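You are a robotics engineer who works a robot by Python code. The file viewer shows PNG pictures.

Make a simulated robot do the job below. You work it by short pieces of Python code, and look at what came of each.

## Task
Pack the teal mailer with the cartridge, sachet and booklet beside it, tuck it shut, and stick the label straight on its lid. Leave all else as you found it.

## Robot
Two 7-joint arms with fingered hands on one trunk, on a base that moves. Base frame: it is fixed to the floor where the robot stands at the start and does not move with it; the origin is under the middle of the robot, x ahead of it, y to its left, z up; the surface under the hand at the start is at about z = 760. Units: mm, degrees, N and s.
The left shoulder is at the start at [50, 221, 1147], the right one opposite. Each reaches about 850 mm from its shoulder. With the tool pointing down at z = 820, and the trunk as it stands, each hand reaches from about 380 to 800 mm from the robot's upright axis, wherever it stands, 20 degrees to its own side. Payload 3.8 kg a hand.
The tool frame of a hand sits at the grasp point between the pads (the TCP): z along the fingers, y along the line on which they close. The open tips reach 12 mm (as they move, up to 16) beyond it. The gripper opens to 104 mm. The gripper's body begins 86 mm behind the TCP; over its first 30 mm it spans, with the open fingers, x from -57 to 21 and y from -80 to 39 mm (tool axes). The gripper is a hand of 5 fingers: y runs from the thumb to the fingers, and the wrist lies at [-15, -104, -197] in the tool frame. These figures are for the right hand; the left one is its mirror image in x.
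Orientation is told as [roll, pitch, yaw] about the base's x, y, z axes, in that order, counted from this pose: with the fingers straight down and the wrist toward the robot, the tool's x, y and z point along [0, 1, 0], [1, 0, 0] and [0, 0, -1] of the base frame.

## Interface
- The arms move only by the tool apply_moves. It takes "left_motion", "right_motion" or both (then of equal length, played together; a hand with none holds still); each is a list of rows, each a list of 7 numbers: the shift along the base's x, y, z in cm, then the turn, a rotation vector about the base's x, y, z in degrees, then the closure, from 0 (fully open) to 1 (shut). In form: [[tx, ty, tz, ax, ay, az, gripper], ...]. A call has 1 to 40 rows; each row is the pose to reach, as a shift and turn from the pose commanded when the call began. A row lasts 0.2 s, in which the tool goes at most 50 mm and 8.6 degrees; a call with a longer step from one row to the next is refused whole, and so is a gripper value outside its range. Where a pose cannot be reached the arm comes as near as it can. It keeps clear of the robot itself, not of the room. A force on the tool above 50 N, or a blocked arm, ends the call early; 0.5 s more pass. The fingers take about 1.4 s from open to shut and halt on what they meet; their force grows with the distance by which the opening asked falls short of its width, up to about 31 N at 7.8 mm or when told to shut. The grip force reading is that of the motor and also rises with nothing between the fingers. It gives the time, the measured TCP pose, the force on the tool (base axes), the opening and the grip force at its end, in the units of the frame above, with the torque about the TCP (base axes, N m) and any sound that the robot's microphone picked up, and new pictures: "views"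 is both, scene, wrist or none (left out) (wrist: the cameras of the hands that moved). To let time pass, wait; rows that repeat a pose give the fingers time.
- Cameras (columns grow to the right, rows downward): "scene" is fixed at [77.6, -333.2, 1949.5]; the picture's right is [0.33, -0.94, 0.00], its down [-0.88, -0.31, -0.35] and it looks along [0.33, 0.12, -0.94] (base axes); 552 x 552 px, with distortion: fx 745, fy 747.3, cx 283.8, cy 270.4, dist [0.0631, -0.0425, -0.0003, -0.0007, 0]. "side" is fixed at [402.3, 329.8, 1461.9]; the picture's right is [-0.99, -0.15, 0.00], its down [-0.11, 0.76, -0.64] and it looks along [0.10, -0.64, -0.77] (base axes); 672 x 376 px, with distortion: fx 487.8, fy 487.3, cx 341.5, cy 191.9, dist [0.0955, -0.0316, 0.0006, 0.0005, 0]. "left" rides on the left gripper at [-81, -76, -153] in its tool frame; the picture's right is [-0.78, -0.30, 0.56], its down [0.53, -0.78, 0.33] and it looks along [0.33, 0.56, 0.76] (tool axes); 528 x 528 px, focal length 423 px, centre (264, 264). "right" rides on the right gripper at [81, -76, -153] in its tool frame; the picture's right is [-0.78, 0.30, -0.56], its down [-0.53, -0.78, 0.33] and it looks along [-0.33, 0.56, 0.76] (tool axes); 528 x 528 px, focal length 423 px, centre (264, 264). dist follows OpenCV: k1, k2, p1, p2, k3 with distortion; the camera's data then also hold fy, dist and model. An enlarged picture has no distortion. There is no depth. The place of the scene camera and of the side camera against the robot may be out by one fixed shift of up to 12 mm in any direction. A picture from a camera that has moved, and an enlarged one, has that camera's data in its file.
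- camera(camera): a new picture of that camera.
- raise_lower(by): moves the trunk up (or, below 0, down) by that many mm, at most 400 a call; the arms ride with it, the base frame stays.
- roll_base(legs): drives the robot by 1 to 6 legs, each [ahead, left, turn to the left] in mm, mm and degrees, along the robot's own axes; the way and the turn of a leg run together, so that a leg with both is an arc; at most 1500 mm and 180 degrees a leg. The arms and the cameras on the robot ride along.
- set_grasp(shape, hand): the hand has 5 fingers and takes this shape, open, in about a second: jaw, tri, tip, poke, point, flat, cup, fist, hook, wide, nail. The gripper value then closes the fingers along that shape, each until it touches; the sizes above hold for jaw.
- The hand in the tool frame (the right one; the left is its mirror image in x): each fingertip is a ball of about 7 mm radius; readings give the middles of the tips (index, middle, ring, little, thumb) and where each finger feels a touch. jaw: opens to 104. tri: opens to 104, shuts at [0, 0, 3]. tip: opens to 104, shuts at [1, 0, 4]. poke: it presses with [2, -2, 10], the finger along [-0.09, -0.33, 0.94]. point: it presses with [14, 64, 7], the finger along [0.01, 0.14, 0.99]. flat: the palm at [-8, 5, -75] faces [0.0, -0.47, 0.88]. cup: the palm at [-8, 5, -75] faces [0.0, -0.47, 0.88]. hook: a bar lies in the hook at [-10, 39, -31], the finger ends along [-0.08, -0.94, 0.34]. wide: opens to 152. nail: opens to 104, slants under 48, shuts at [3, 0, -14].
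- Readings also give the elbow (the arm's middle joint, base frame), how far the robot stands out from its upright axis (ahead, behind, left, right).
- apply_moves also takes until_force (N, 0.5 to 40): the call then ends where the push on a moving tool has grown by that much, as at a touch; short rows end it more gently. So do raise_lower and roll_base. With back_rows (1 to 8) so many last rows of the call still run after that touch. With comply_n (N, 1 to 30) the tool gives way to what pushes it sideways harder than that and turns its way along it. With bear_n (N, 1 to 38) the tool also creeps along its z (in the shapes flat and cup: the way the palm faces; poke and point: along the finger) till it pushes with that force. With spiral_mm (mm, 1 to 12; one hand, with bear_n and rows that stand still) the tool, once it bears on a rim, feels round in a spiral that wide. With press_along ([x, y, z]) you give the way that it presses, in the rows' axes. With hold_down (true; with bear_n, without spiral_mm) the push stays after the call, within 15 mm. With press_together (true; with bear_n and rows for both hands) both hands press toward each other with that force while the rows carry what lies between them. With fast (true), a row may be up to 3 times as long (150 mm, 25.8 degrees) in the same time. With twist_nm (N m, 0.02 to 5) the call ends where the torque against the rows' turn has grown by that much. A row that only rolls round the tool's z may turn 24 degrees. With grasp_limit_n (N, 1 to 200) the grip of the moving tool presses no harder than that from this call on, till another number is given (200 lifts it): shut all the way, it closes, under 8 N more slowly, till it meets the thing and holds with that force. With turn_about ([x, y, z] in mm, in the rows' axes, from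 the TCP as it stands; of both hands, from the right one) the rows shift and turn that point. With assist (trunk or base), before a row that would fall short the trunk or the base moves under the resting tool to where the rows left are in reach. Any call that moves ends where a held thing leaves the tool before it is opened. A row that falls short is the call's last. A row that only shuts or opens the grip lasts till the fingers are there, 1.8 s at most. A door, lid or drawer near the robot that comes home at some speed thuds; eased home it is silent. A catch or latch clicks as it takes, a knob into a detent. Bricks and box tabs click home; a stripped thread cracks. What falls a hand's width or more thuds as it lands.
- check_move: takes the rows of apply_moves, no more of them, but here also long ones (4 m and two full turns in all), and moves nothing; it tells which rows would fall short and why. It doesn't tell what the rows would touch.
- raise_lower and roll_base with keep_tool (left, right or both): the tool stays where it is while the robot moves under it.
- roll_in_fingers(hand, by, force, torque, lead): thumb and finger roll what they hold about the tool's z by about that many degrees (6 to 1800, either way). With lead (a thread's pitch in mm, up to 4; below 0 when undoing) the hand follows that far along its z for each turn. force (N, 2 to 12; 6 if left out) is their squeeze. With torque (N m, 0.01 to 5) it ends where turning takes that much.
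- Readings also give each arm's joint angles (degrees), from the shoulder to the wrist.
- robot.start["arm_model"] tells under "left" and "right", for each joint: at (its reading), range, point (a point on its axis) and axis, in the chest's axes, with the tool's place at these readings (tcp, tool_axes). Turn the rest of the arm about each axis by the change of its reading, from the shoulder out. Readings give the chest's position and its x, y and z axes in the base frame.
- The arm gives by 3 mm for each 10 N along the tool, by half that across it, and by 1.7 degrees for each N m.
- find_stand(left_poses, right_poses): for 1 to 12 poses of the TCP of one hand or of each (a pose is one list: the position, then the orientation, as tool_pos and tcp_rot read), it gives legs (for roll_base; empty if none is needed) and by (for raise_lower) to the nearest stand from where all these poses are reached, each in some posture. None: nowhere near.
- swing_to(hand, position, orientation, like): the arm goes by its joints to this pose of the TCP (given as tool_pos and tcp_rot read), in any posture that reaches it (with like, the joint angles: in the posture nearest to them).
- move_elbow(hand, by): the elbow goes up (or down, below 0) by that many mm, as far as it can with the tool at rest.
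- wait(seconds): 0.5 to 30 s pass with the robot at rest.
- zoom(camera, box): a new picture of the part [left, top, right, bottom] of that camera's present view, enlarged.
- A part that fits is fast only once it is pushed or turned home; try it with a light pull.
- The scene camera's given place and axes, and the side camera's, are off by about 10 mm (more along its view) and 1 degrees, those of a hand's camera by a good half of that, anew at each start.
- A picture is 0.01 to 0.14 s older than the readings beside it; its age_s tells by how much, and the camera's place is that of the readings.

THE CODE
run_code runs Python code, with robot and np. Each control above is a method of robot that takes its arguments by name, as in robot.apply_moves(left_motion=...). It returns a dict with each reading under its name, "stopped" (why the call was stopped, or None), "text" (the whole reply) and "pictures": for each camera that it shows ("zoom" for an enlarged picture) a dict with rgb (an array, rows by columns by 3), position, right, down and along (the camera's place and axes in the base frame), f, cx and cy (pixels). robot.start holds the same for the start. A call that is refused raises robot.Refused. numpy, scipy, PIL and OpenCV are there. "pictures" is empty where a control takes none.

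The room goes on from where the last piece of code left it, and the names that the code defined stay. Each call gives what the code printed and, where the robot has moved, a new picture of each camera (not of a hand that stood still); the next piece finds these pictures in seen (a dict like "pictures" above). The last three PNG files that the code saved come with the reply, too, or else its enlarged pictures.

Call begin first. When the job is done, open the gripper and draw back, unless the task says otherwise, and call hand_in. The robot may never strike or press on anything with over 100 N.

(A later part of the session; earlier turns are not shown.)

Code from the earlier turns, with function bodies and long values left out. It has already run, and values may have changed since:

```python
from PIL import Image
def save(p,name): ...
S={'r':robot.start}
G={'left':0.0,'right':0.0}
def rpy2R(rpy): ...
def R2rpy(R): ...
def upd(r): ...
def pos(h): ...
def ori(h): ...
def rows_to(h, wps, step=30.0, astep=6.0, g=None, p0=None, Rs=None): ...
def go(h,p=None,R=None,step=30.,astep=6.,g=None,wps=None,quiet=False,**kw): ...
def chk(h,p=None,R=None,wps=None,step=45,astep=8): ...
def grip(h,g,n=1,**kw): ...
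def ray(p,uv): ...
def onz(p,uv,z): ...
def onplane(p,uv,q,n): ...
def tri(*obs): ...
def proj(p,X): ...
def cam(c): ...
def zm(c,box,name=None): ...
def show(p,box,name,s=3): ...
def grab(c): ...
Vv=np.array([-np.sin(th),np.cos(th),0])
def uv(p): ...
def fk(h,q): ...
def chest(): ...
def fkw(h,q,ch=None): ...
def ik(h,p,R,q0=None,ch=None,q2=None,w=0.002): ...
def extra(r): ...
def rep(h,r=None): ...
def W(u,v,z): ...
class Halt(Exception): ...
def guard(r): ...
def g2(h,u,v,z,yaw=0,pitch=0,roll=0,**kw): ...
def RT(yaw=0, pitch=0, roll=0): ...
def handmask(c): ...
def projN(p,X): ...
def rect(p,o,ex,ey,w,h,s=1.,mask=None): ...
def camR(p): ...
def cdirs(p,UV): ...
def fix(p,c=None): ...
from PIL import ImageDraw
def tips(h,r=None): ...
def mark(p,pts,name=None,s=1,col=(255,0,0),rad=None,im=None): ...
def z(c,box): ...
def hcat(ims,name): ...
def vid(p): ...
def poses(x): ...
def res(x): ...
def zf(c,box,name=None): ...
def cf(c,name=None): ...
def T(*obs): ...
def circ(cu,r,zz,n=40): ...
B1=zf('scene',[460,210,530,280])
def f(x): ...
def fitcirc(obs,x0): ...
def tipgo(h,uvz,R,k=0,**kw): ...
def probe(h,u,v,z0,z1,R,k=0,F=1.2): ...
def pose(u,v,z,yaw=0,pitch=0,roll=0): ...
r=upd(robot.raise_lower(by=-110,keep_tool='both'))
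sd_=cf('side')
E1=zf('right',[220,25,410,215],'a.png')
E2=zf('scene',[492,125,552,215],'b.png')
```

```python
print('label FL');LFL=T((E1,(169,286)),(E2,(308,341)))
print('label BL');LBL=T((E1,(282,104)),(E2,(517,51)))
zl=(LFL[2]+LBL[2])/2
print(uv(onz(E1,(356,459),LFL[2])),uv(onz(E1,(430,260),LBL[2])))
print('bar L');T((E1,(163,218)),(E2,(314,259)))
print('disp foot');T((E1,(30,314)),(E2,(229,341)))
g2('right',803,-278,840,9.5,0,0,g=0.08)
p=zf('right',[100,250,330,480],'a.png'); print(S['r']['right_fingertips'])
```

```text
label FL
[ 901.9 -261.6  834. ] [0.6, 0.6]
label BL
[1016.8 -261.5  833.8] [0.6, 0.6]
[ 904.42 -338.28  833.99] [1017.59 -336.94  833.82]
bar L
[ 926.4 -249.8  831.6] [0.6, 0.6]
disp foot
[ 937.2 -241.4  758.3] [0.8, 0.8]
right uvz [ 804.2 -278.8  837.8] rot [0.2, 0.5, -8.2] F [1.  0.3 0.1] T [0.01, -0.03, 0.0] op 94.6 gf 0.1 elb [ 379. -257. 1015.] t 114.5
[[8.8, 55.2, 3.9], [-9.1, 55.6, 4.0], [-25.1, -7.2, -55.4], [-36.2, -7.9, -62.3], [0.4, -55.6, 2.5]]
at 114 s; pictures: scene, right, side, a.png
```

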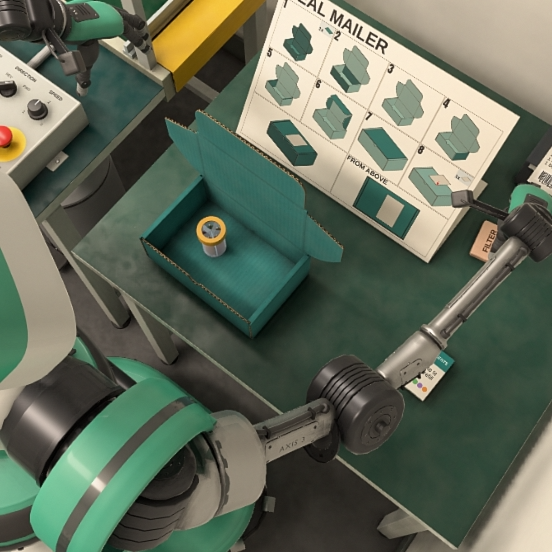

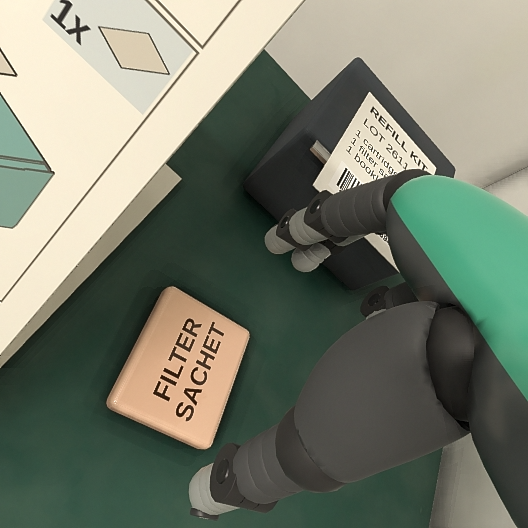

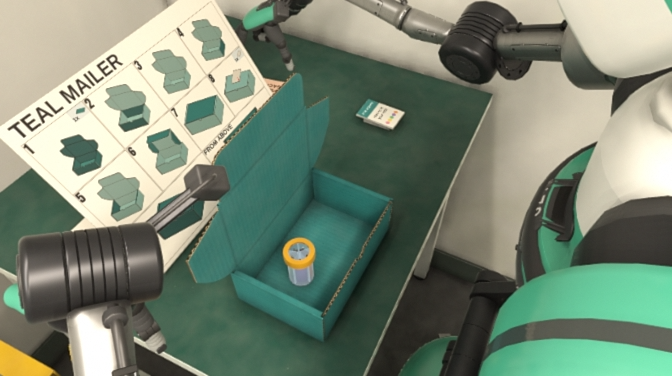

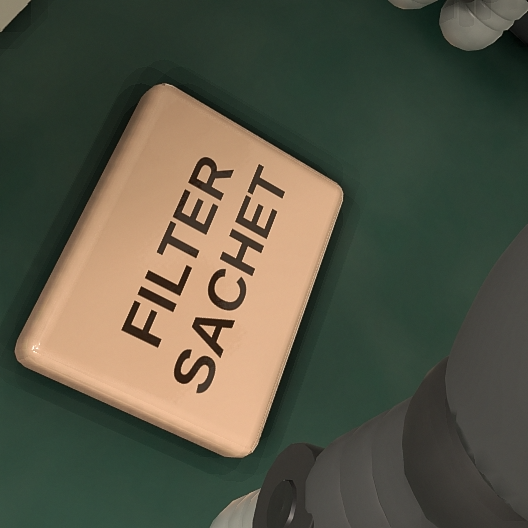

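```python
cs=np.array([uv(onz(p,a,766)) for a in [(156,76),(349,190),(250,465),(9,358)]]); print(cs,cs.mean(0))
T((B1,(178,318)),(p,(121,328))); T((B1,(325,163)),(p,(259,164)))
cu=cs.mean(0)
g2('right',cu[0],cu[1],790,9.5,0,0,step=15)
r=go('right',W(cu[0],cu[1],768),RT(9.5),step=2,until_force=1.5); print(tips('right')[:,2])
```

```text
[[ 835.88 -239.9   766.  ]
 [ 846.63 -298.98  766.  ]
 [ 776.09 -310.84  766.  ]
 [ 765.27 -251.88  766.  ]] [ 805.96 -275.4   766.  ]
[ 783.7 -268.4  765.3] [0.4, 0.4]
[ 836.7 -274.9  763.1] [0.2, 0.2]
right uvz [ 804.7 -276.6  790. ] rot [0.1, -0.2, -7.7] F [-0.4  0.5 -0.4] T [-0.02, 0.03, 0.0] op 94.6 gf 0.2 elb [ 383. -246. 1010.] t 115.7
right uvz [ 805.6 -274.7  771.3] rot [-0.3, -0.5, -8.2] F [ 1.4 -1.   0.7] T [-0.01, -0.07, -0.01] op 94.2 gf 0.1 elb [ 381. -240. 1011.] t 118.9
  >> stopped in row 12 (right hand): the force on the tool changed by as much as was asked; the commanded pose now lies on the row's line, as far along as the tool got
[767.84 767.83 826.77 833.72 768.31]
at 119 s; pictures: scene, right, side
```

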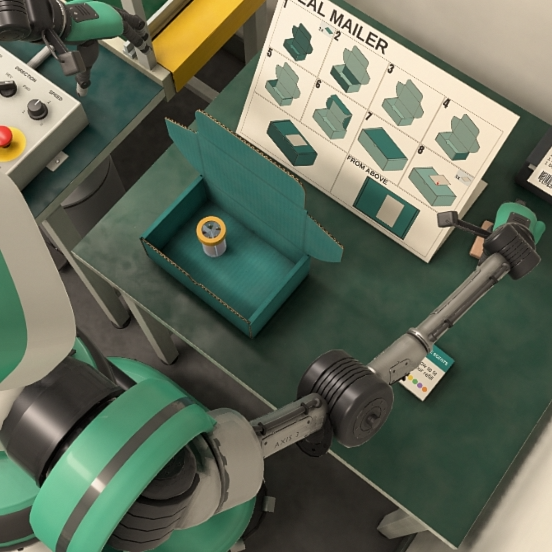

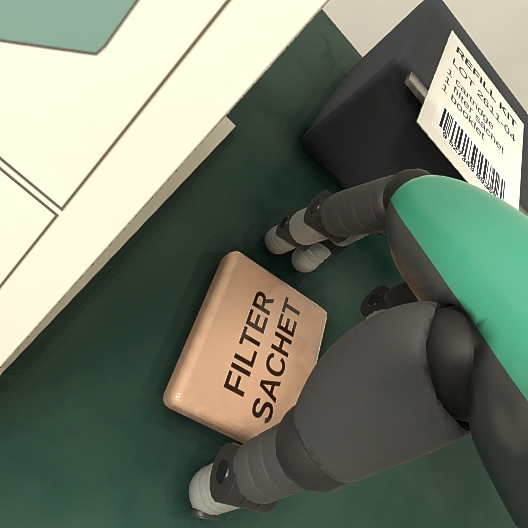

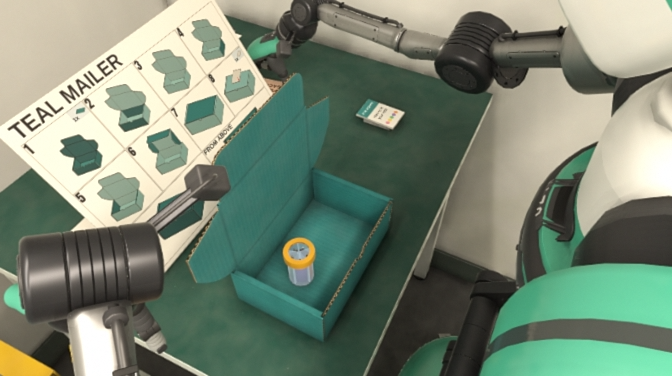

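```python
r=go('right',pos('right')+[0,0,0.7],quiet=True)
r=grip('right',1.0,grasp_limit_n=8); print(r['right_fingertips'],r.get('right_touch'))
r=guard(go('right',pos('right')+[0,0,30],step=6)); print(r['right_fingertips'],r.get('right_touch'))
```

```text
right uvz [ 805.3 -274.2  772.4] rot [-0.2, -0.5, -8.2] F [ 0.6 -0.9 -0.8] T [-0.01, 0.02, 0.02] op 65.3 gf 7.1 elb [ 376. -244. 1006.] t 121.4
[[8.4, 40.1, 3.8], [-8.9, 40.2, 4.1], [-24.6, -7.8, -56.9], [-36.1, -7.4, -62.3], [-0.3, -41.1, 2.5]] [[9.0, 35.4, 4.4], [-9.4, 35.0, 3.8], None, None, [0.1, -35.1, 2.7]]
right uvz [ 805.7 -273.8  801.8] rot [-0.2, -0.5, -8.2] F [ 0.1  0.1 -0.3] T [0.04, 0.0, 0.0] op 65.5 gf 7.8 elb [ 379. -247. 1006.] t 122.8
[[9.1, 38.8, 4.2], [-8.9, 40.2, 4.1], [-25.5, -5.8, -65.6], [-37.2, -6.2, -70.1], [-0.3, -41.1, 2.5]] [[8.3, 33.9, 4.3], [-8.8, 34.7, 4.5], None, None, [0.3, -35.2, 3.0]]
at 123 s; pictures: scene, right, side
```

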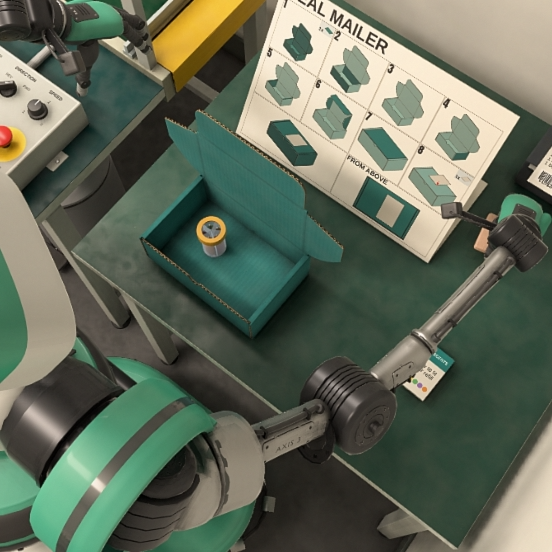

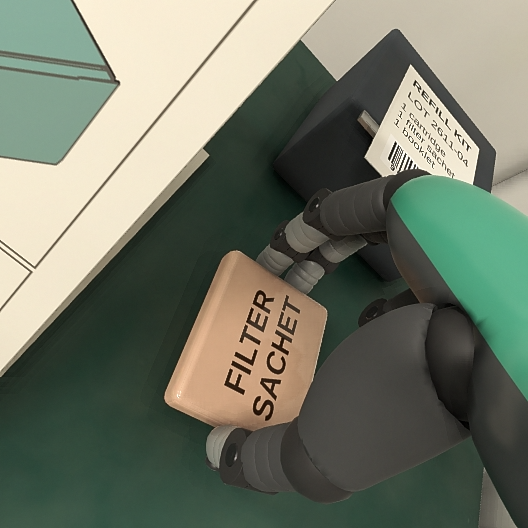

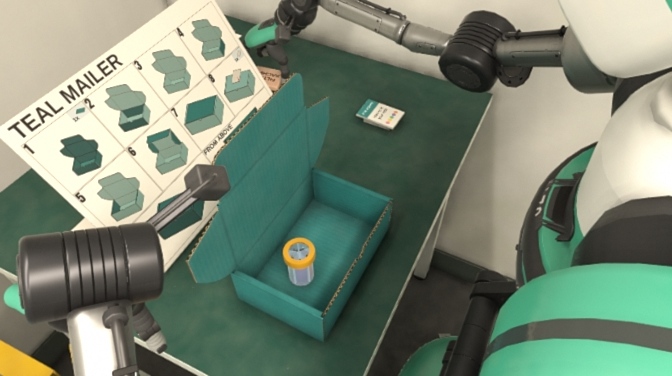

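```python
guard(go('right',wps=[(W(790,-280,860),RT(9.5)),(W(690,-280,900),RT(0))],step=20))
r=upd(robot.raise_lower(by=100,keep_tool='both')); rep('right'); guard(r)
r=upd(robot.roll_base(legs=[[-105,0,0]])); rep('right'); rep('left'); print(r['robot x, y, heading']); guard(r)
guard(go('right',wps=[(W(480,-260,900),RT(0))],step=25))
```

```text
right uvz [ 690.6 -280.5  901.7] rot [-0.2, 0.3, -17.6] F [-0.1  0.4 -0.7] T [-0.02, 0.01, -0.03] op 65.8 gf 8.2 elb [ 287. -314.  961.] t 125.4
right uvz [ 689.7 -280.6  900.2] rot [-0.2, 0.4, -17.6] F [ 0.1 -0.6  0.4] T [0.01, -0.02, 0.01] op 63.4 gf 7.9 elb [ 259. -292. 1052.] t 127.6
right uvz [ 585.  -282.3  899.4] rot [-0.2, 0.5, -17.7] F [ 0.2 -0.3 -0.1] T [-0.01, 0.0, 0.01] op 64.2 gf 7.7 elb [ 158. -289. 1049.] t 129.4
left uvz [ 474.2  326.8 1000.6] rot [0.2, 0.3, -28.0] F [-0.7  0.2  0.1] T [0.0, 0.01, -0.05] op 103.9 gf 0.1 elb [ 115.  559. 1148.] t 129.4
[25.8, 76.0, -18.2]
right uvz [ 479.4 -260.3  900.9] rot [-0.4, 0.0, -17.8] F [-0.6  0.   0.3] T [-0.01, 0.02, 0.03] op 64.5 gf 8.3 elb [  53. -314. 1034.] t 131.1
at 131 s; pictures: scene, right, left, side
```

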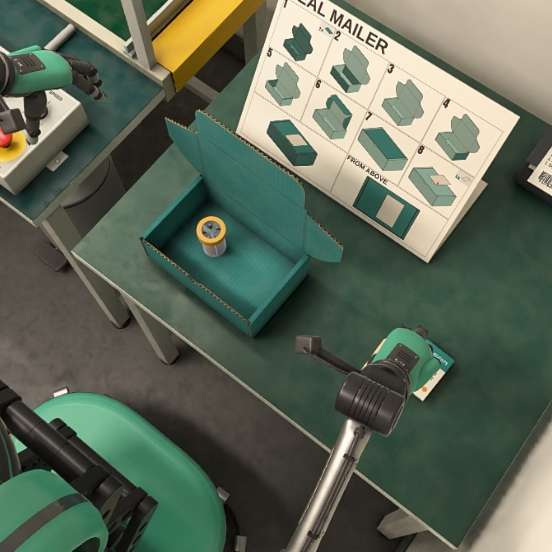

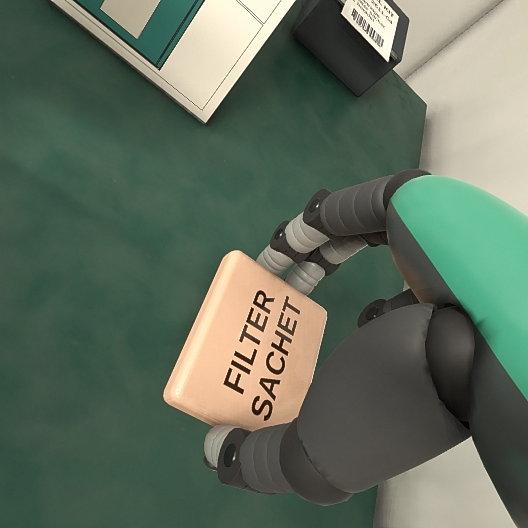

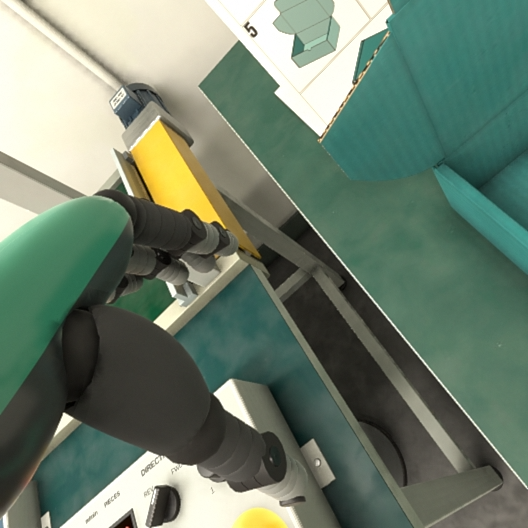

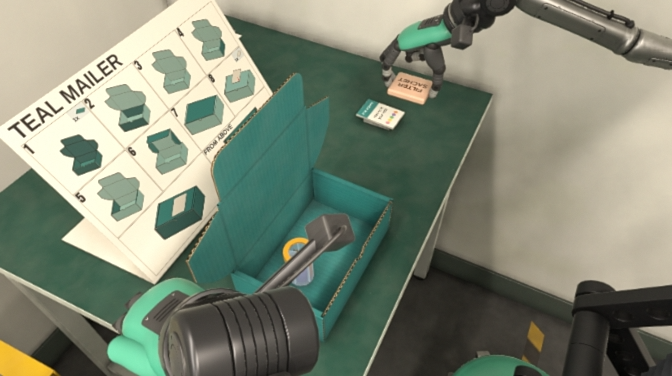

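```python
g2('left',400,320,930,-20,0,0,step=25)
guard(go('right',wps=[(W(475,-100,900),RT(0)),(W(490,24,900),RT(-2))],step=25))
r=go('right',W(490,24,810),RT(-2),step=5,until_force=2); print(r.get('right_touch'))
p=zf('side',[215,130,415,350],'a.png')
```

```text
left uvz [398.5 320.6 929.8] rot [0.2, -0.1, -37.8] F [-0.3 -0.3  0.8] T [0.02, 0.0, 0.01] op 103.9 gf 0.1 elb [  63.  581. 1191.] t 132.5
right uvz [489.7  25.3 899. ] rot [0.4, -0.3, -19.1] F [-0.4  0.4  0.1] T [0.01, -0.01, -0.02] op 64.1 gf 7.7 elb [ 141. -184.  997.] t 136.0
right uvz [490.4  23.3 809.7] rot [0.0, 0.2, -19.6] F [ 0.5  0.1 -0.3] T [0.03, -0.01, -0.02] op 63.5 gf 8.4 elb [ 120. -182.  990.] t 140.2
[[7.8, 34.3, 4.8], [-8.4, 35.4, 4.0], None, None, [0.0, -34.8, 2.9]]
at 140 s; pictures: scene, right, left, side, a.png
```

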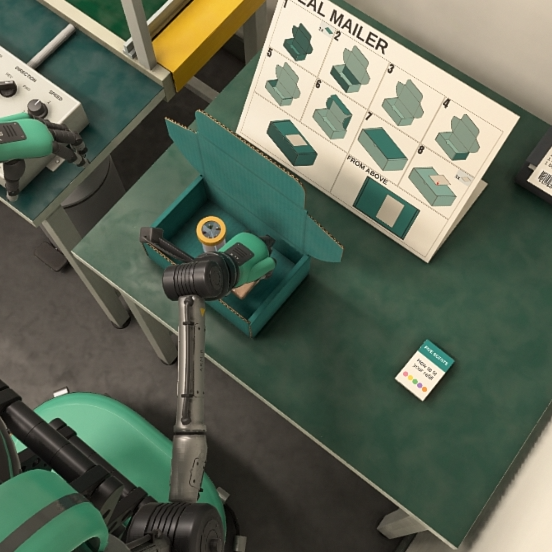

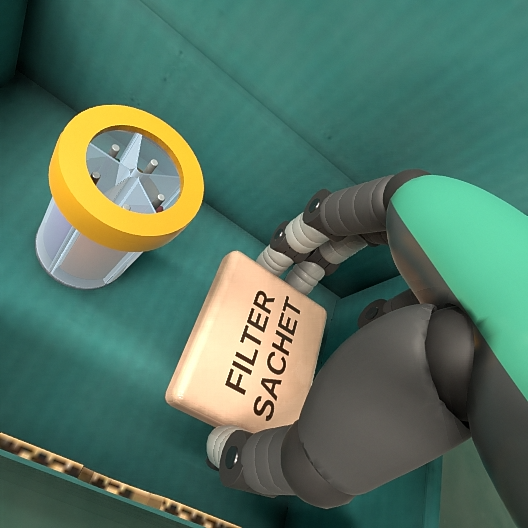

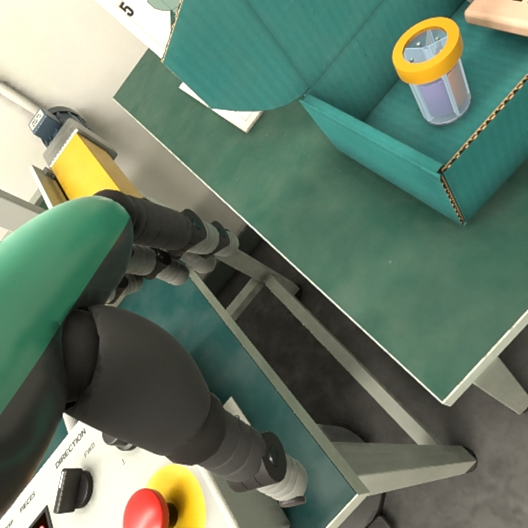

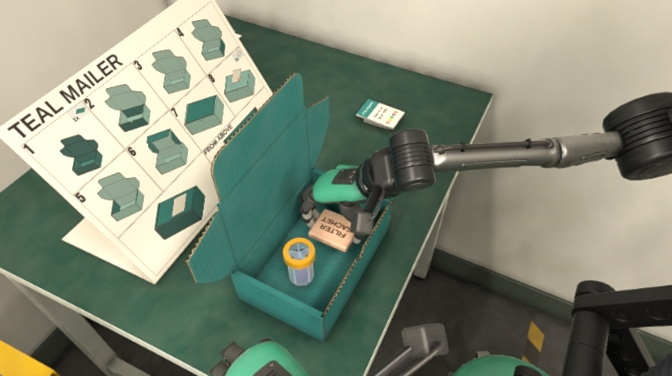

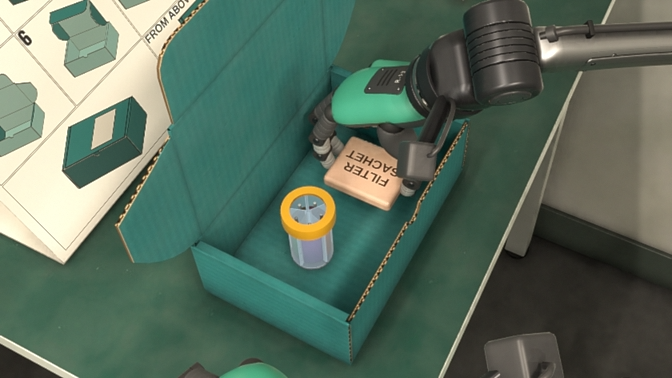

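```python
r=go('right',W(490,24,770),RT(-2),step=2.5,until_force=1.8); print(r.get('right_touch'))
if abs(pos('right')[2]-776)<4:
    r=grip('right',0.25)
    guard(go('right',W(490,24,880),RT(-2),step=12))
    guard(go('right',wps=[(W(470,-100,900),RT(0)),(W(480,-280,880),RT(-4))],step=30))
```

```text
right uvz [490.1  25.1 775.1] rot [0.0, 0.1, -19.6] F [-0.5  0.4  1.4] T [-0.03, 0.0, 0.0] op 64.5 gf 7.8 elb [ 125. -187.  995.] t 144.0
  >> stopped in row 16 (right hand): the force on the tool changed by as much as was asked; the commanded pose now lies on the row's line, as far along as the tool got
[[9.2, 33.2, 3.4], [-9.3, 35.3, 3.7], None, None, [0.2, -36.3, 2.4]]
right uvz [489.3  23.9 775.3] rot [0.0, 0.1, -19.7] F [-0.   0.4  1.8] T [-0.05, -0.04, -0.02] op 78.4 gf 0.1 elb [ 127. -191.  994.] t 145.6
right uvz [491.2  26.7 878.6] rot [0.3, -0.3, -19.6] F [-0.5  0.3  0.1] T [-0.01, -0.03, 0.0] op 78.1 gf 0.0 elb [ 139. -195. 1001.] t 148.5
right uvz [ 477.3 -283.3  881.6] rot [-0.2, -0.1, -21.6] F [ 0.7 -0.7 -0.2] T [0.04, -0.03, 0.02] op 78.0 gf 0.0 elb [  51. -359. 1067.] t 151.2
at 151 s; pictures: scene, right, side
```

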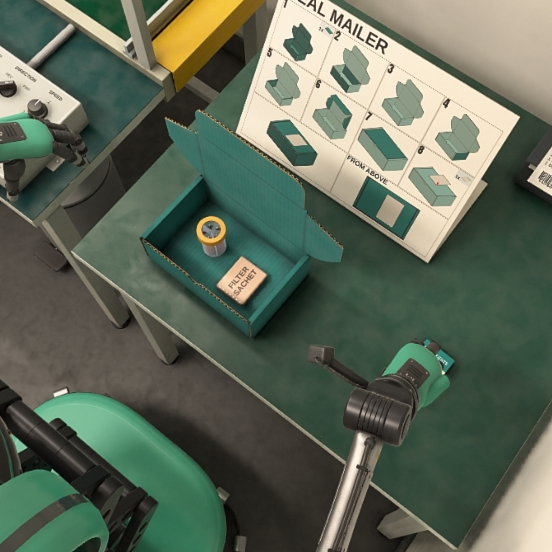

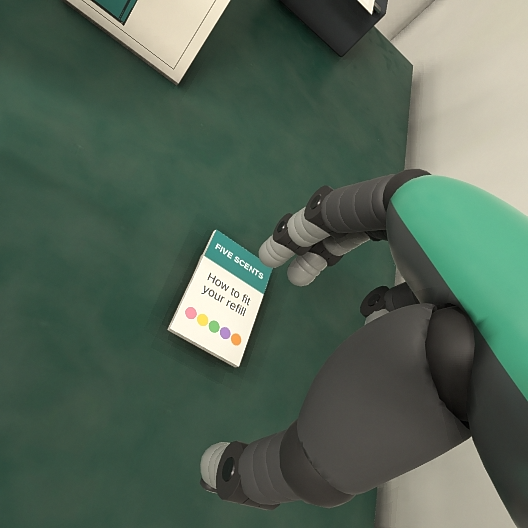

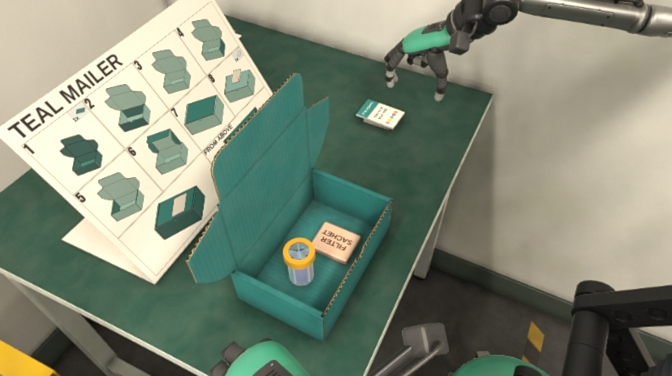

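```python
g2('right',547,-304,830,-4,0,0,g=0.0)
r=upd(robot.move_elbow(hand='right',by=-30))
H1=zf('right',[90,230,330,470],'a.png'); H2=zf('side',[340,85,420,135],'b.png'); print(S['r']['right_fingertips'])
```

```text
right uvz [ 546.6 -303.1  829.1] rot [0.0, 0.3, -21.6] F [0.3 0.2 0.3] T [-0.01, -0.01, 0.05] op 98.6 gf 0.1 elb [ 115. -322. 1053.] t 152.4
[[9.4, 59.5, 3.0], [-8.1, 59.3, 3.7], [-25.3, -7.0, -55.3], [-37.7, -8.6, -61.8], [0.1, -60.1, 1.0]]
at 153 s; pictures: scene, right, side, a.png, b.png
```

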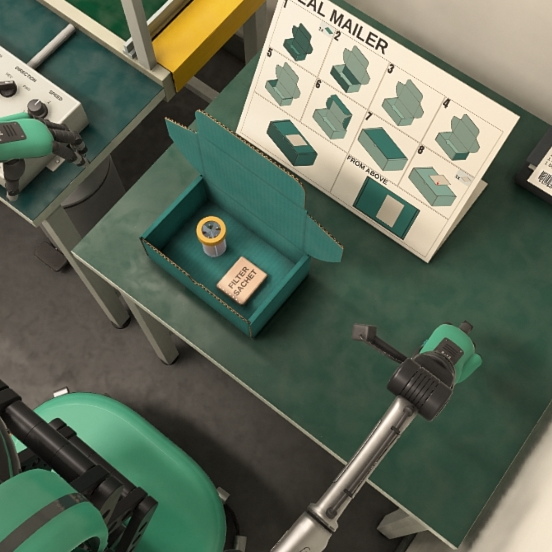

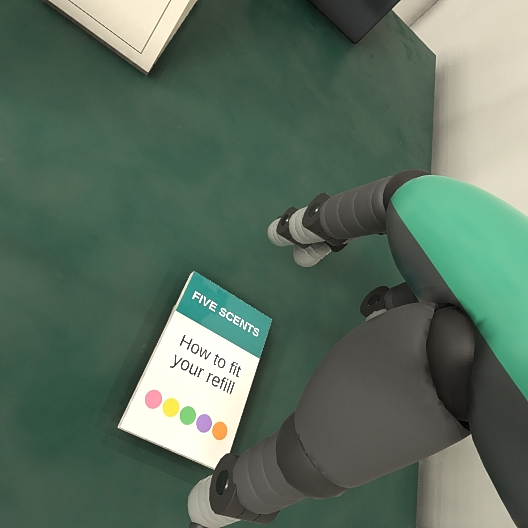

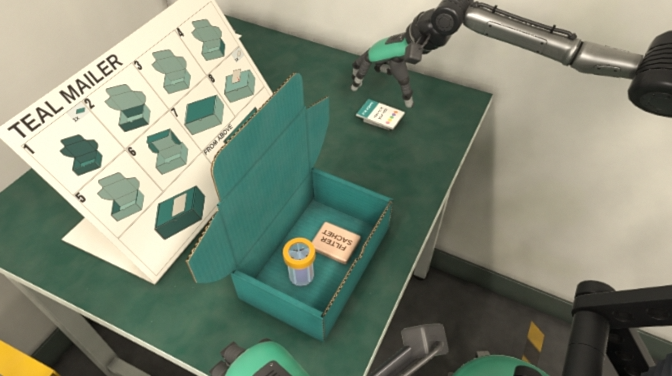

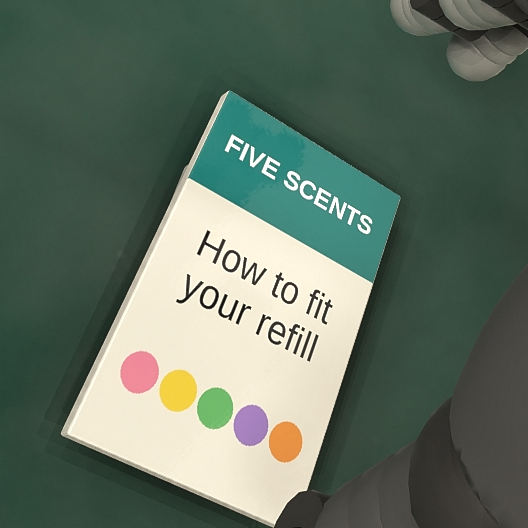

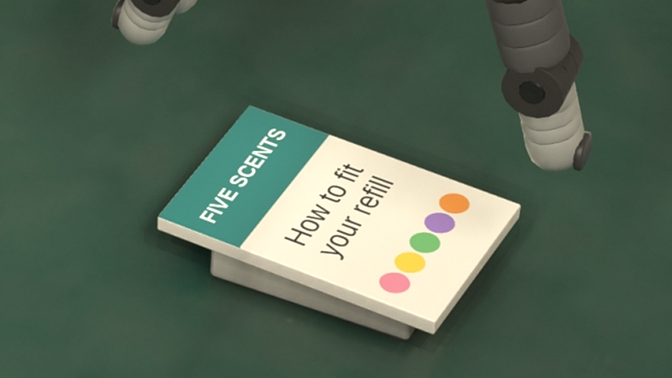

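```python
a=T((H1,(230,90)),(H2,(158,217))); b=T((H1,(401,198)),(H2,(250,105))); c_=T((H1,(70,433)),(H2,(435,323)))
T((H1,(223,96)),(H2,(158,229))); T((H1,(61,433)),(H2,(434,334)))
print((b+c_)/2, np.degrees(np.arctan2(*(a-c_)[1::-1])))
for zz in (775,776,777,778): print(zz,[np.linalg.norm(onz(H1,p1,zz)-onz(H1,p2,zz)).round(1) for p1,p2 in [((230,90),(401,198)),((230,90),(70,433))]])
```

```text
[ 591.2 -279.2  777.7] [0.6, 0.6]
[ 587.4 -333.   778.8] [0.3, 0.3]
[ 507.4 -275.4  776.1] [0.9, 0.9]
[ 591.2 -279.4  773.2] [0.7, 0.7]
[ 507.2 -274.6  772.8] [1.0, 1.0]
[ 547.41 -304.19  777.45] -2.5818008691928473
775 [np.float64(55.3), np.float64(85.1)]
776 [np.float64(55.0), np.float64(84.6)]
777 [np.float64(54.7), np.float64(84.2)]
778 [np.float64(54.5), np.float64(83.8)]
at 153 s; pictures: none, as the robot has not moved
```

```python
r=go('right',W(548,-304.5,777.5),RT(-2.6,-0.8),step=4,until_force=2); print(np.array([uv(t) for t in tips('right')]))
if not r['stopped']:
    r=go('right',W(548,-304.5,777.5),RT(-2.6,-0.8))
    r=grip('right',1.0,grasp_limit_n=6); print(np.array([uv(t) for t in tips('right')]),r.get('right_touch'))
    r=guard(go('right',pos('right')+[0,0,25],step=5)); print(r.get('right_touch'))
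    zf('side',[330,65,440,135],'a.png')
```

```text
right uvz [ 550.1 -304.2  779.1] rot [-0.1, -1.0, -20.7] F [-0.5 -0.3  0.6] T [0.02, -0.01, -0.01] op 98.6 gf 0.0 elb [ 119. -271. 1021.] t 156.3
[[ 610.1  -298.04  777.12]
 [ 608.96 -315.5   776.45]
 [ 540.81 -328.93  834.31]
 [ 538.43 -341.21  840.81]
 [ 490.15 -300.85  777.05]]
right uvz [ 549.3 -303.8  777.4] rot [0.3, -0.8, -19.9] F [ 0.2 -0.9 -0.2] T [0.0, -0.02, -0.01] op 98.6 gf 0.0 elb [ 115. -277. 1022.] t 156.9
right uvz [ 549.4 -303.6  777.4] rot [0.2, -0.6, -20.0] F [-0.1 -0.6  0.5] T [0.0, 0.01, 0.0] op 81.4 gf 5.8 elb [ 115. -277. 1022.] t 158.4
[[ 600.78 -296.82  774.17]
 [ 597.68 -313.7   773.38]
 [ 540.33 -328.24  838.63]
 [ 539.32 -339.32  842.59]
 [ 503.69 -301.66  773.72]] [[8.8, 44.3, 1.8], [-8.3, 43.9, 4.3], None, None, [-0.3, -40.7, 1.8]]
right uvz [ 548.3 -305.   802.6] rot [0.2, -0.6, -20.0] F [0.1 0.7 0.1] T [0.0, 0.03, -0.02] op 82.0 gf 6.1 elb [ 112. -284. 1023.] t 159.9
[[9.3, 44.4, 2.0], [-8.9, 44.9, 3.4], None, None, [0.3, -40.8, 3.3]]
at 160 s; pictures: scene, right, side, a.png
```

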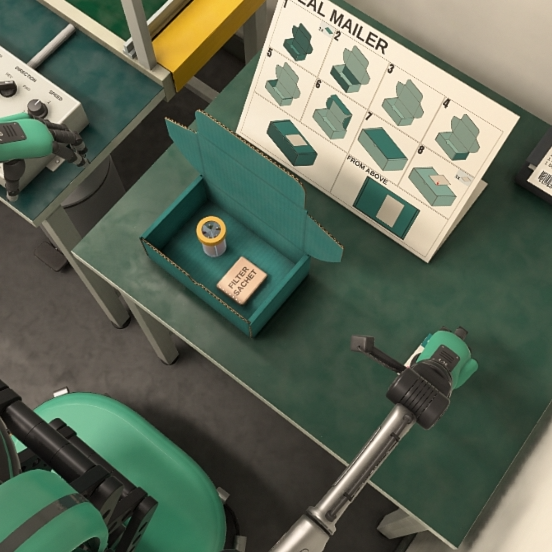

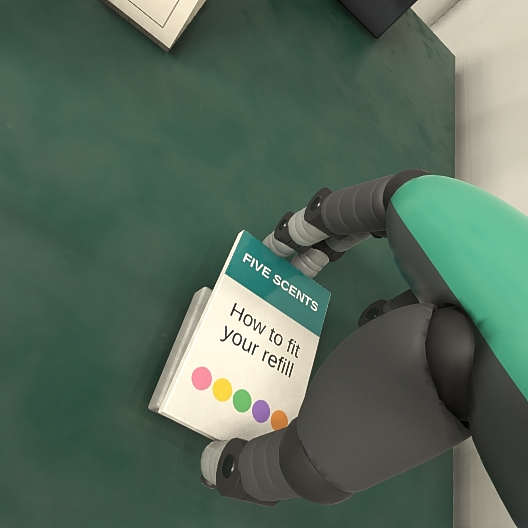

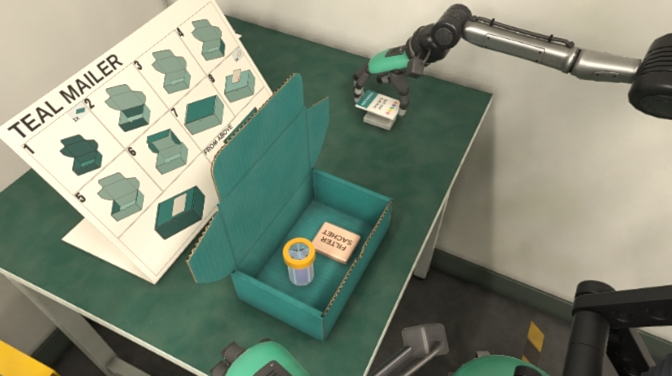

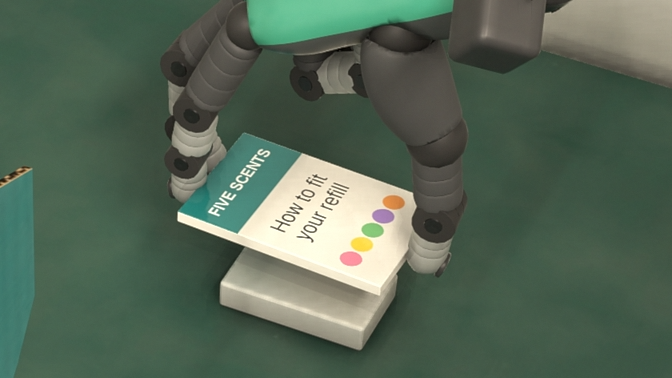

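```python
guard(go('right',wps=[(W(530,-300,880),RT(-2,-.8)),(W(470,-200,900),RT(-2,-.8)),(W(470,-80,900),RT(-2,-.8)),(W(491,24,900),RT(-2,-.8))],step=22))
r=go('right',W(491,24,800),RT(-2,-.8),step=5,until_force=2); print(r.get('right_touch'))
if not r['stopped']:
    r=go('right',W(491,24,777),RT(-2,-.8),step=1.5,until_force=1.3); print(r.get('right_touch'))
p=zf('side',[215,130,415,350],'a.png')
```

```text
right uvz [489.5  23.8 899. ] rot [-0.2, -1.0, -19.5] F [ 0.2  0.2 -0.4] T [-0.01, -0.01, -0.03] op 79.7 gf 5.6 elb [ 136. -185.  997.] t 164.7
right uvz [492.7  24.7 799.4] rot [-0.1, -1.1, -19.4] F [ 0.6 -0.6 -0.3] T [0.0, 0.0, 0.0] op 81.3 gf 6.3 elb [ 119. -182.  990.] t 169.0
[[8.9, 44.9, 2.1], [-9.2, 45.1, 3.2], None, None, [0.1, -41.2, 3.2]]
right uvz [492.4  24.3 780.4] rot [0.2, -0.8, -19.6] F [-0.2 -0.1  0.5] T [-0.04, -0.01, -0.02] op 82.3 gf 5.9 elb [ 122. -191.  992.] t 172.7
  >> stopped in row 15 (right hand): the force on the tool changed by as much as was asked; the commanded pose now lies on the row's line, as far along as the tool got
[[8.7, 44.5, 2.0], [-8.6, 43.5, 4.3], None, None, [0.7, -41.0, 2.6]]
at 173 s; pictures: scene, right, side, a.png
```

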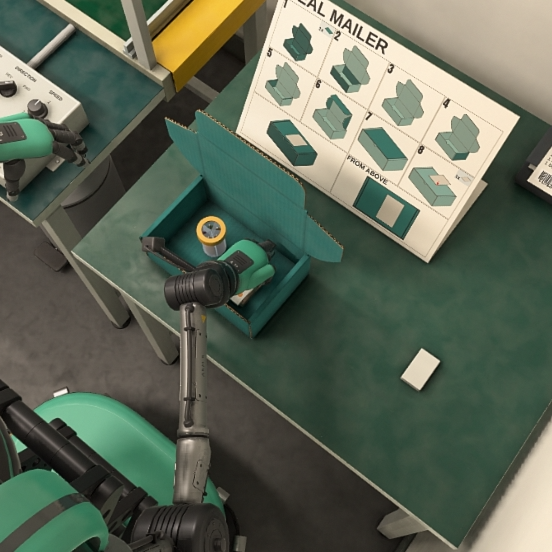

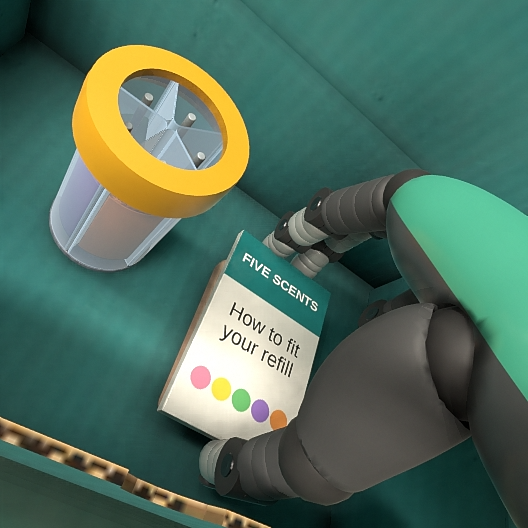

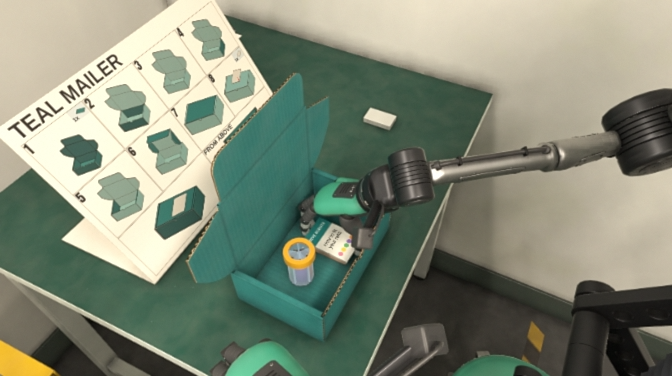

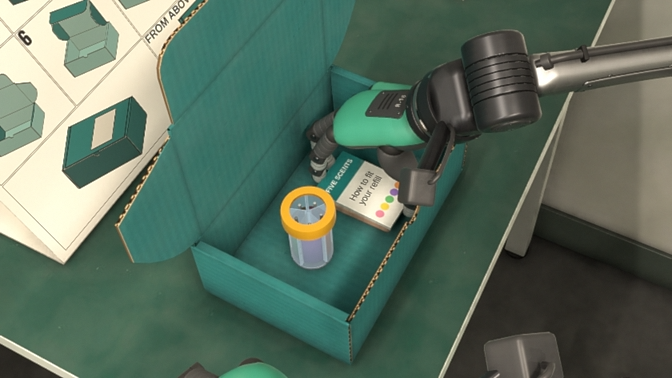

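```python
r=grip('right',0.09)
guard(go('right',W(491,24,800),RT(-2,-.8),step=6))
guard(go('right',W(491,24,885),RT(-2),step=15,g=0.2))
guard(go('right',wps=[(W(430,-140,950),RT(25,-10))],step=25))
J1=zf('side',[170,60,420,350],'a.png'); J2=zf('scene',[125,100,365,340],'b.png'); J3=cf('right'); J4=cf('left')
```

```text
right uvz [492.3  24.4 780. ] rot [0.2, -0.8, -19.6] F [1.1 0.4 0.5] T [-0.01, 0.01, -0.04] op 95.9 gf 0.1 elb [ 122. -191.  992.] t 174.2
right uvz [489.3  24.1 800.2] rot [-0.1, -0.2, -19.6] F [ 1.  -0.6 -0.2] T [0.05, 0.01, -0.01] op 95.9 gf 0.1 elb [ 124. -192.  996.] t 175.4
right uvz [491.1  24.2 885. ] rot [0.0, -0.2, -19.6] F [-0.9 -0.1  0.7] T [0.02, 0.02, -0.01] op 85.8 gf 0.1 elb [ 141. -195. 1004.] t 177.0
right uvz [ 430. -140.  950.] rot [0.1, -10.2, 7.2] F [ 0.1 -0.2  0.3] T [0.01, -0.01, 0.02] op 85.4 gf 0.1 elb [  30. -382. 1094.] t 179.1
at 179 s; pictures: scene, right, side, a.png, b.png
```

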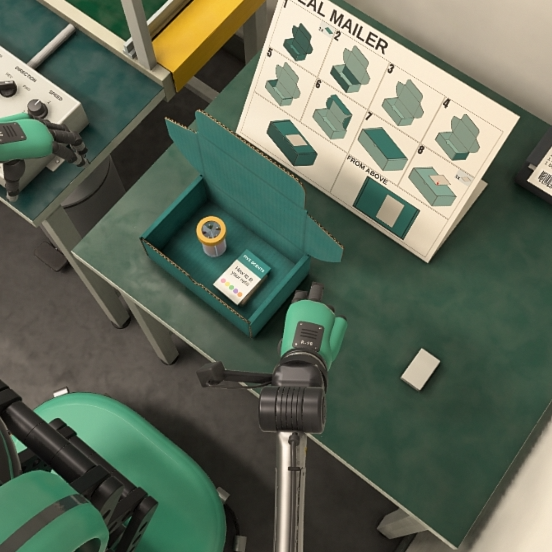

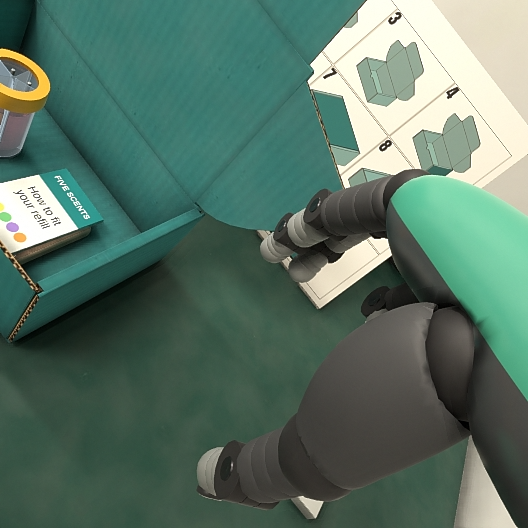

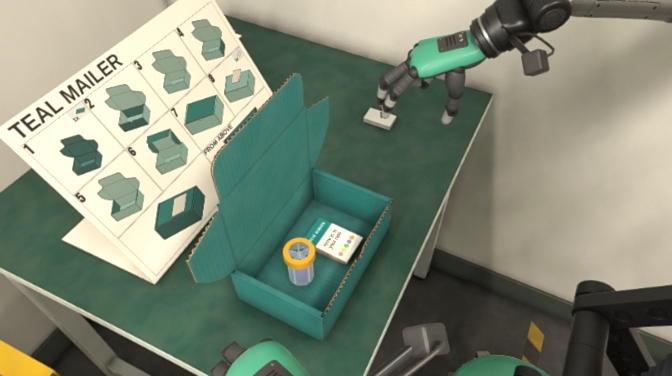

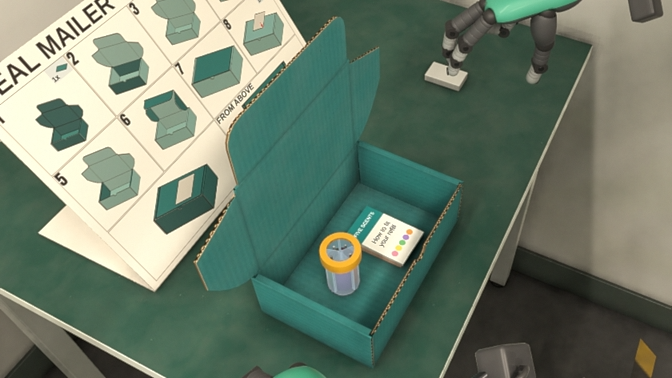

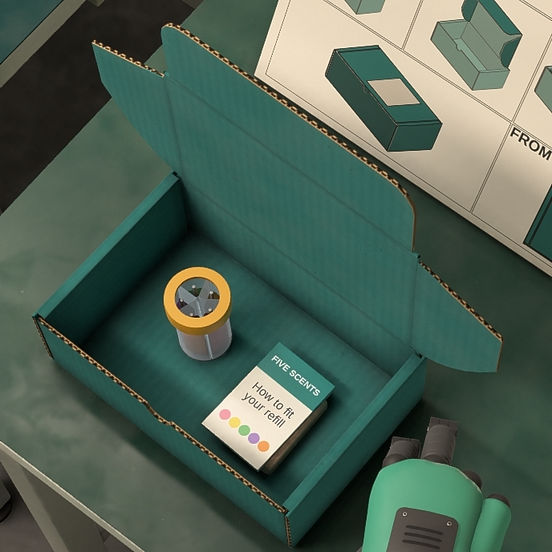

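```python
r=upd(robot.move_elbow(hand='right',by=-70)); rep('right')
print('FL');FL=T((J2,(35,316)),(J1,(372,336)),(J4,(441,174)))
print('FR');FR=T((J2,(287,513)),(J1,(461,183)),(J3,(39,290)))
print('BL');BL=T((J2,(175,174)),(J1,(253,279)),(J4,(303,97)))
print('BR');BR=T((J2,(421,357)),(J1,(360,143)),(J3,(200,208)))
print('tipL');TL=T((J2,(93,41)),(J1,(195,262)),(J4,(163,60)))
print('tipR');TR=T((J2,(503,340)),(J1,(380,48)))
print('cornerR');T((J2,(416,251)),(J3,(309,78)),(J1,(348,62)))
print('cornerL');T((J2,(166,74)),(J1,(237,188)))
eb=W(*(TL-TR)); eb[2]=0; eb/=np.linalg.norm(eb); print(np.degrees(np.arctan2(*uv(eb)[1::-1]))-90)
o=W(*(BL+BR)/2)
im=rect(J1,o+eb*200+np.array([0,0,230]),-eb,np.array([0,0,-1.]),400,260,2)
im2=rect(J2,o+eb*200+np.array([0,0,230]),-eb,np.array([0,0,-1.]),400,260,2)
Image.fromarray(im).save('a.png');Image.fromarray(im2).save('b.png'); print(uv(o))
```

```text
right uvz [ 430.5 -139.9  948.8] rot [0.2, -10.3, 7.1] F [0.2 0.5 0. ] T [0.02, 0.01, 0.01] op 85.4 gf 0.1 elb [  17. -314. 1026.] t 180.1
FL
[428.1 181.1 840.1] [0.6, 1.4, 1.3]
FR
[422.6 -47.9 840.6] [1.1, 0.3, 1.1]
BL
[576.4 176.6 836.9] [1.0, 1.9, 1.9]
BR
[566.8 -50.6 842.2] [2.8, 2.4, 2.8]
tipL
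[578.6 235.1 951.1] [0.8, 0.2, 0.8]
tipR
[ 567.7 -111.   952.2] [1.3, 1.3]
cornerR
[572.2 -40.6 980.7] [3.0, 2.2, 1.4]
cornerL
[575.4 165.4 983.2] [0.6, 0.6]
-1.7969200566374042
[571.6   63.01 839.55]
at 180 s; pictures: scene, side, a.png, b.png
```

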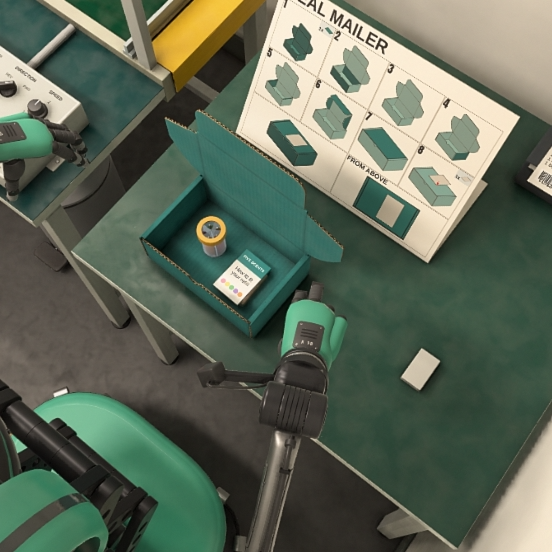

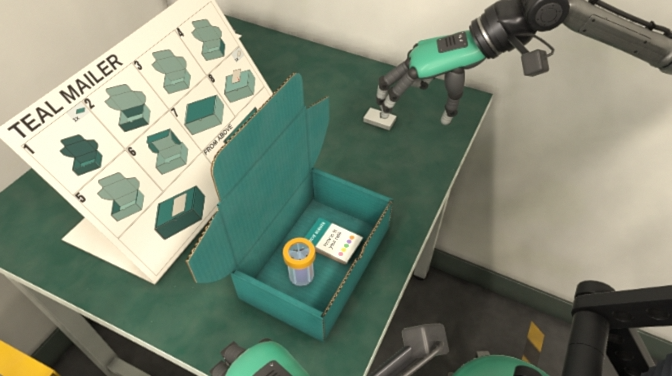

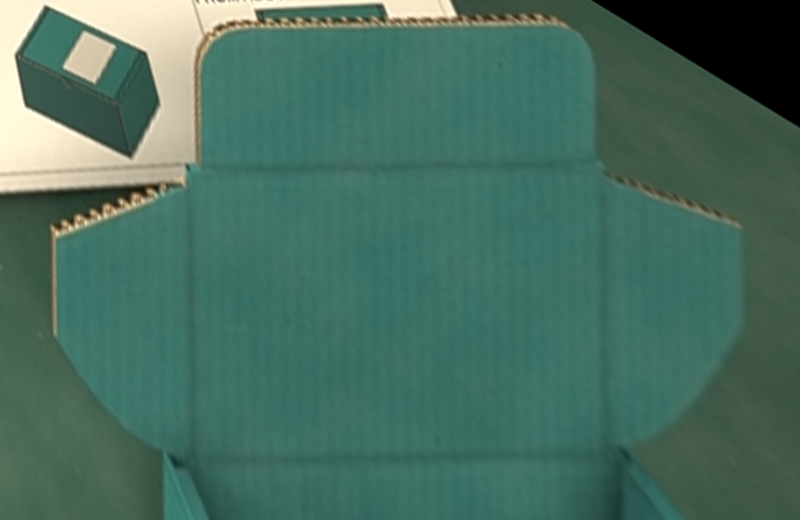

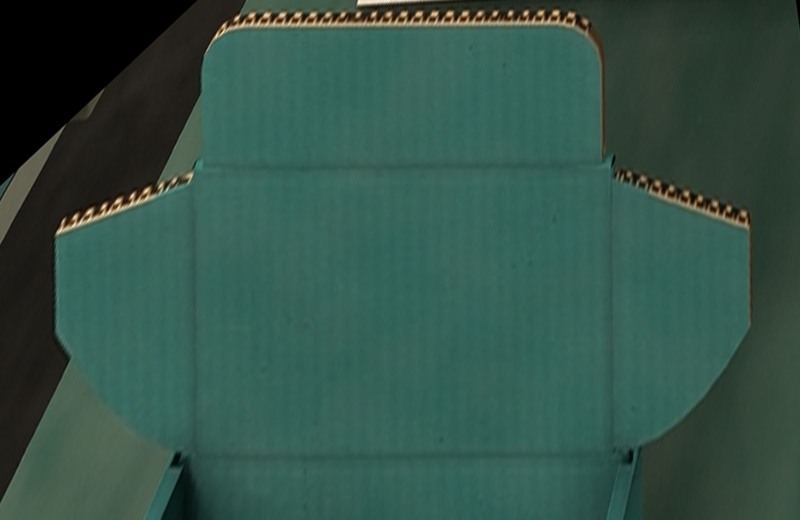

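```python
BOX=dict(u=572.5,v=62.5,yaw=-1.8,zh=840.5)
def Bx(a,b,z):
    t=np.radians(BOX['yaw']); return W(BOX['u']+a*np.cos(t)-b*np.sin(t),BOX['v']+a*np.sin(t)+b*np.cos(t),z)
def toB(X):
    q=uv(X); t=np.radians(BOX['yaw']); d=q[:2]-[BOX['u'],BOX['v']]; return np.array([d[0]*np.cos(t)+d[1]*np.sin(t),-d[0]*np.sin(t)+d[1]*np.cos(t),q[2]])
def RB(yaw=0,pitch=0,roll=0): return RT(yaw+BOX['yaw'],pitch,roll)
def lidpt(s,b,lid,off=0):
    l=np.radians(lid)  # lid = opening angle (0 shut, 90 upright); off = toward the outside
    return np.array([-s*np.cos(l)+off*np.sin(l),b,BOX['zh']+s*np.sin(l)+off*np.cos(l)])
def flappt(s,d,side,lid,ang,off=0):
    g=np.radians(ang); return lidpt(s,side*(104+d*np.cos(g)+off*np.sin(g)),lid,-d*np.sin(g)+off*np.cos(g))
def tuckpt(d,b,lid,ang,off=0):
    g=np.radians(ang); return lidpt(145+d*np.cos(g)+off*np.sin(g),b,lid,-d*np.sin(g)+off*np.cos(g))
def model(lid,fl,fr,tk):
    L=[]
    zt=842
    L.append([(0,115,zt),(-147,115,zt),(-147,-115,zt),(0,-115,zt)])
    L.append([(-147,115,zt),(-147,115,761),(-147,-115,761),(-147,-115,zt)])
    L.append([lidpt(0,104,lid),lidpt(145,104,lid),lidpt(145,-104,lid),lidpt(0,-104,lid),lidpt(0,104,lid)])
    for sd_,an in ((1,fl),(-1,fr)):
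        L.append([flappt(s,d,sd_,lid,an) for s,d in [(1,0),(3,12),(13,30),(30,47),(63,69),(113,69),(139,0)]])
    L.append([tuckpt(d,b,lid,tk) for d,b in [(0,100),(55,100),(67,95),(72,83),(72,-83),(67,-95),(55,-100),(0,-100)]])
    return [[Bx(*q) for q in l] for l in L]
def draw(p,L,name=None,col=(255,60,60),im=None):
    im=im or Image.fromarray(np.asarray(p['rgb']).astype(np.uint8)); d=ImageDraw.Draw(im)
    for l in L:
        q=[tuple(proj(p,X)) for X in l]; d.line(q,fill=col,width=1)
    if name: im.save(name)
    return im
L=model(90.5,0,0,0); hcat([draw(J1,L),draw(J2,L)],'a.png')
chk('left',wps=[(W(450,260,1095),RB(0)),(Bx(3,45,1095),RB(0)),(Bx(3,45,1025),RB(0))])
```

```text
every row is in reach
left fingertips at the last pose, as now bent (base frame): [[635.0, -98.0, 1022.0], [642.0, -82.0, 1021.0], [648.0, -66.0, 1025.0], [650.0, -51.0, 1044.0], [527.0, -53.0, 1023.0]]
at 180 s; pictures: scene, side, a.png
```

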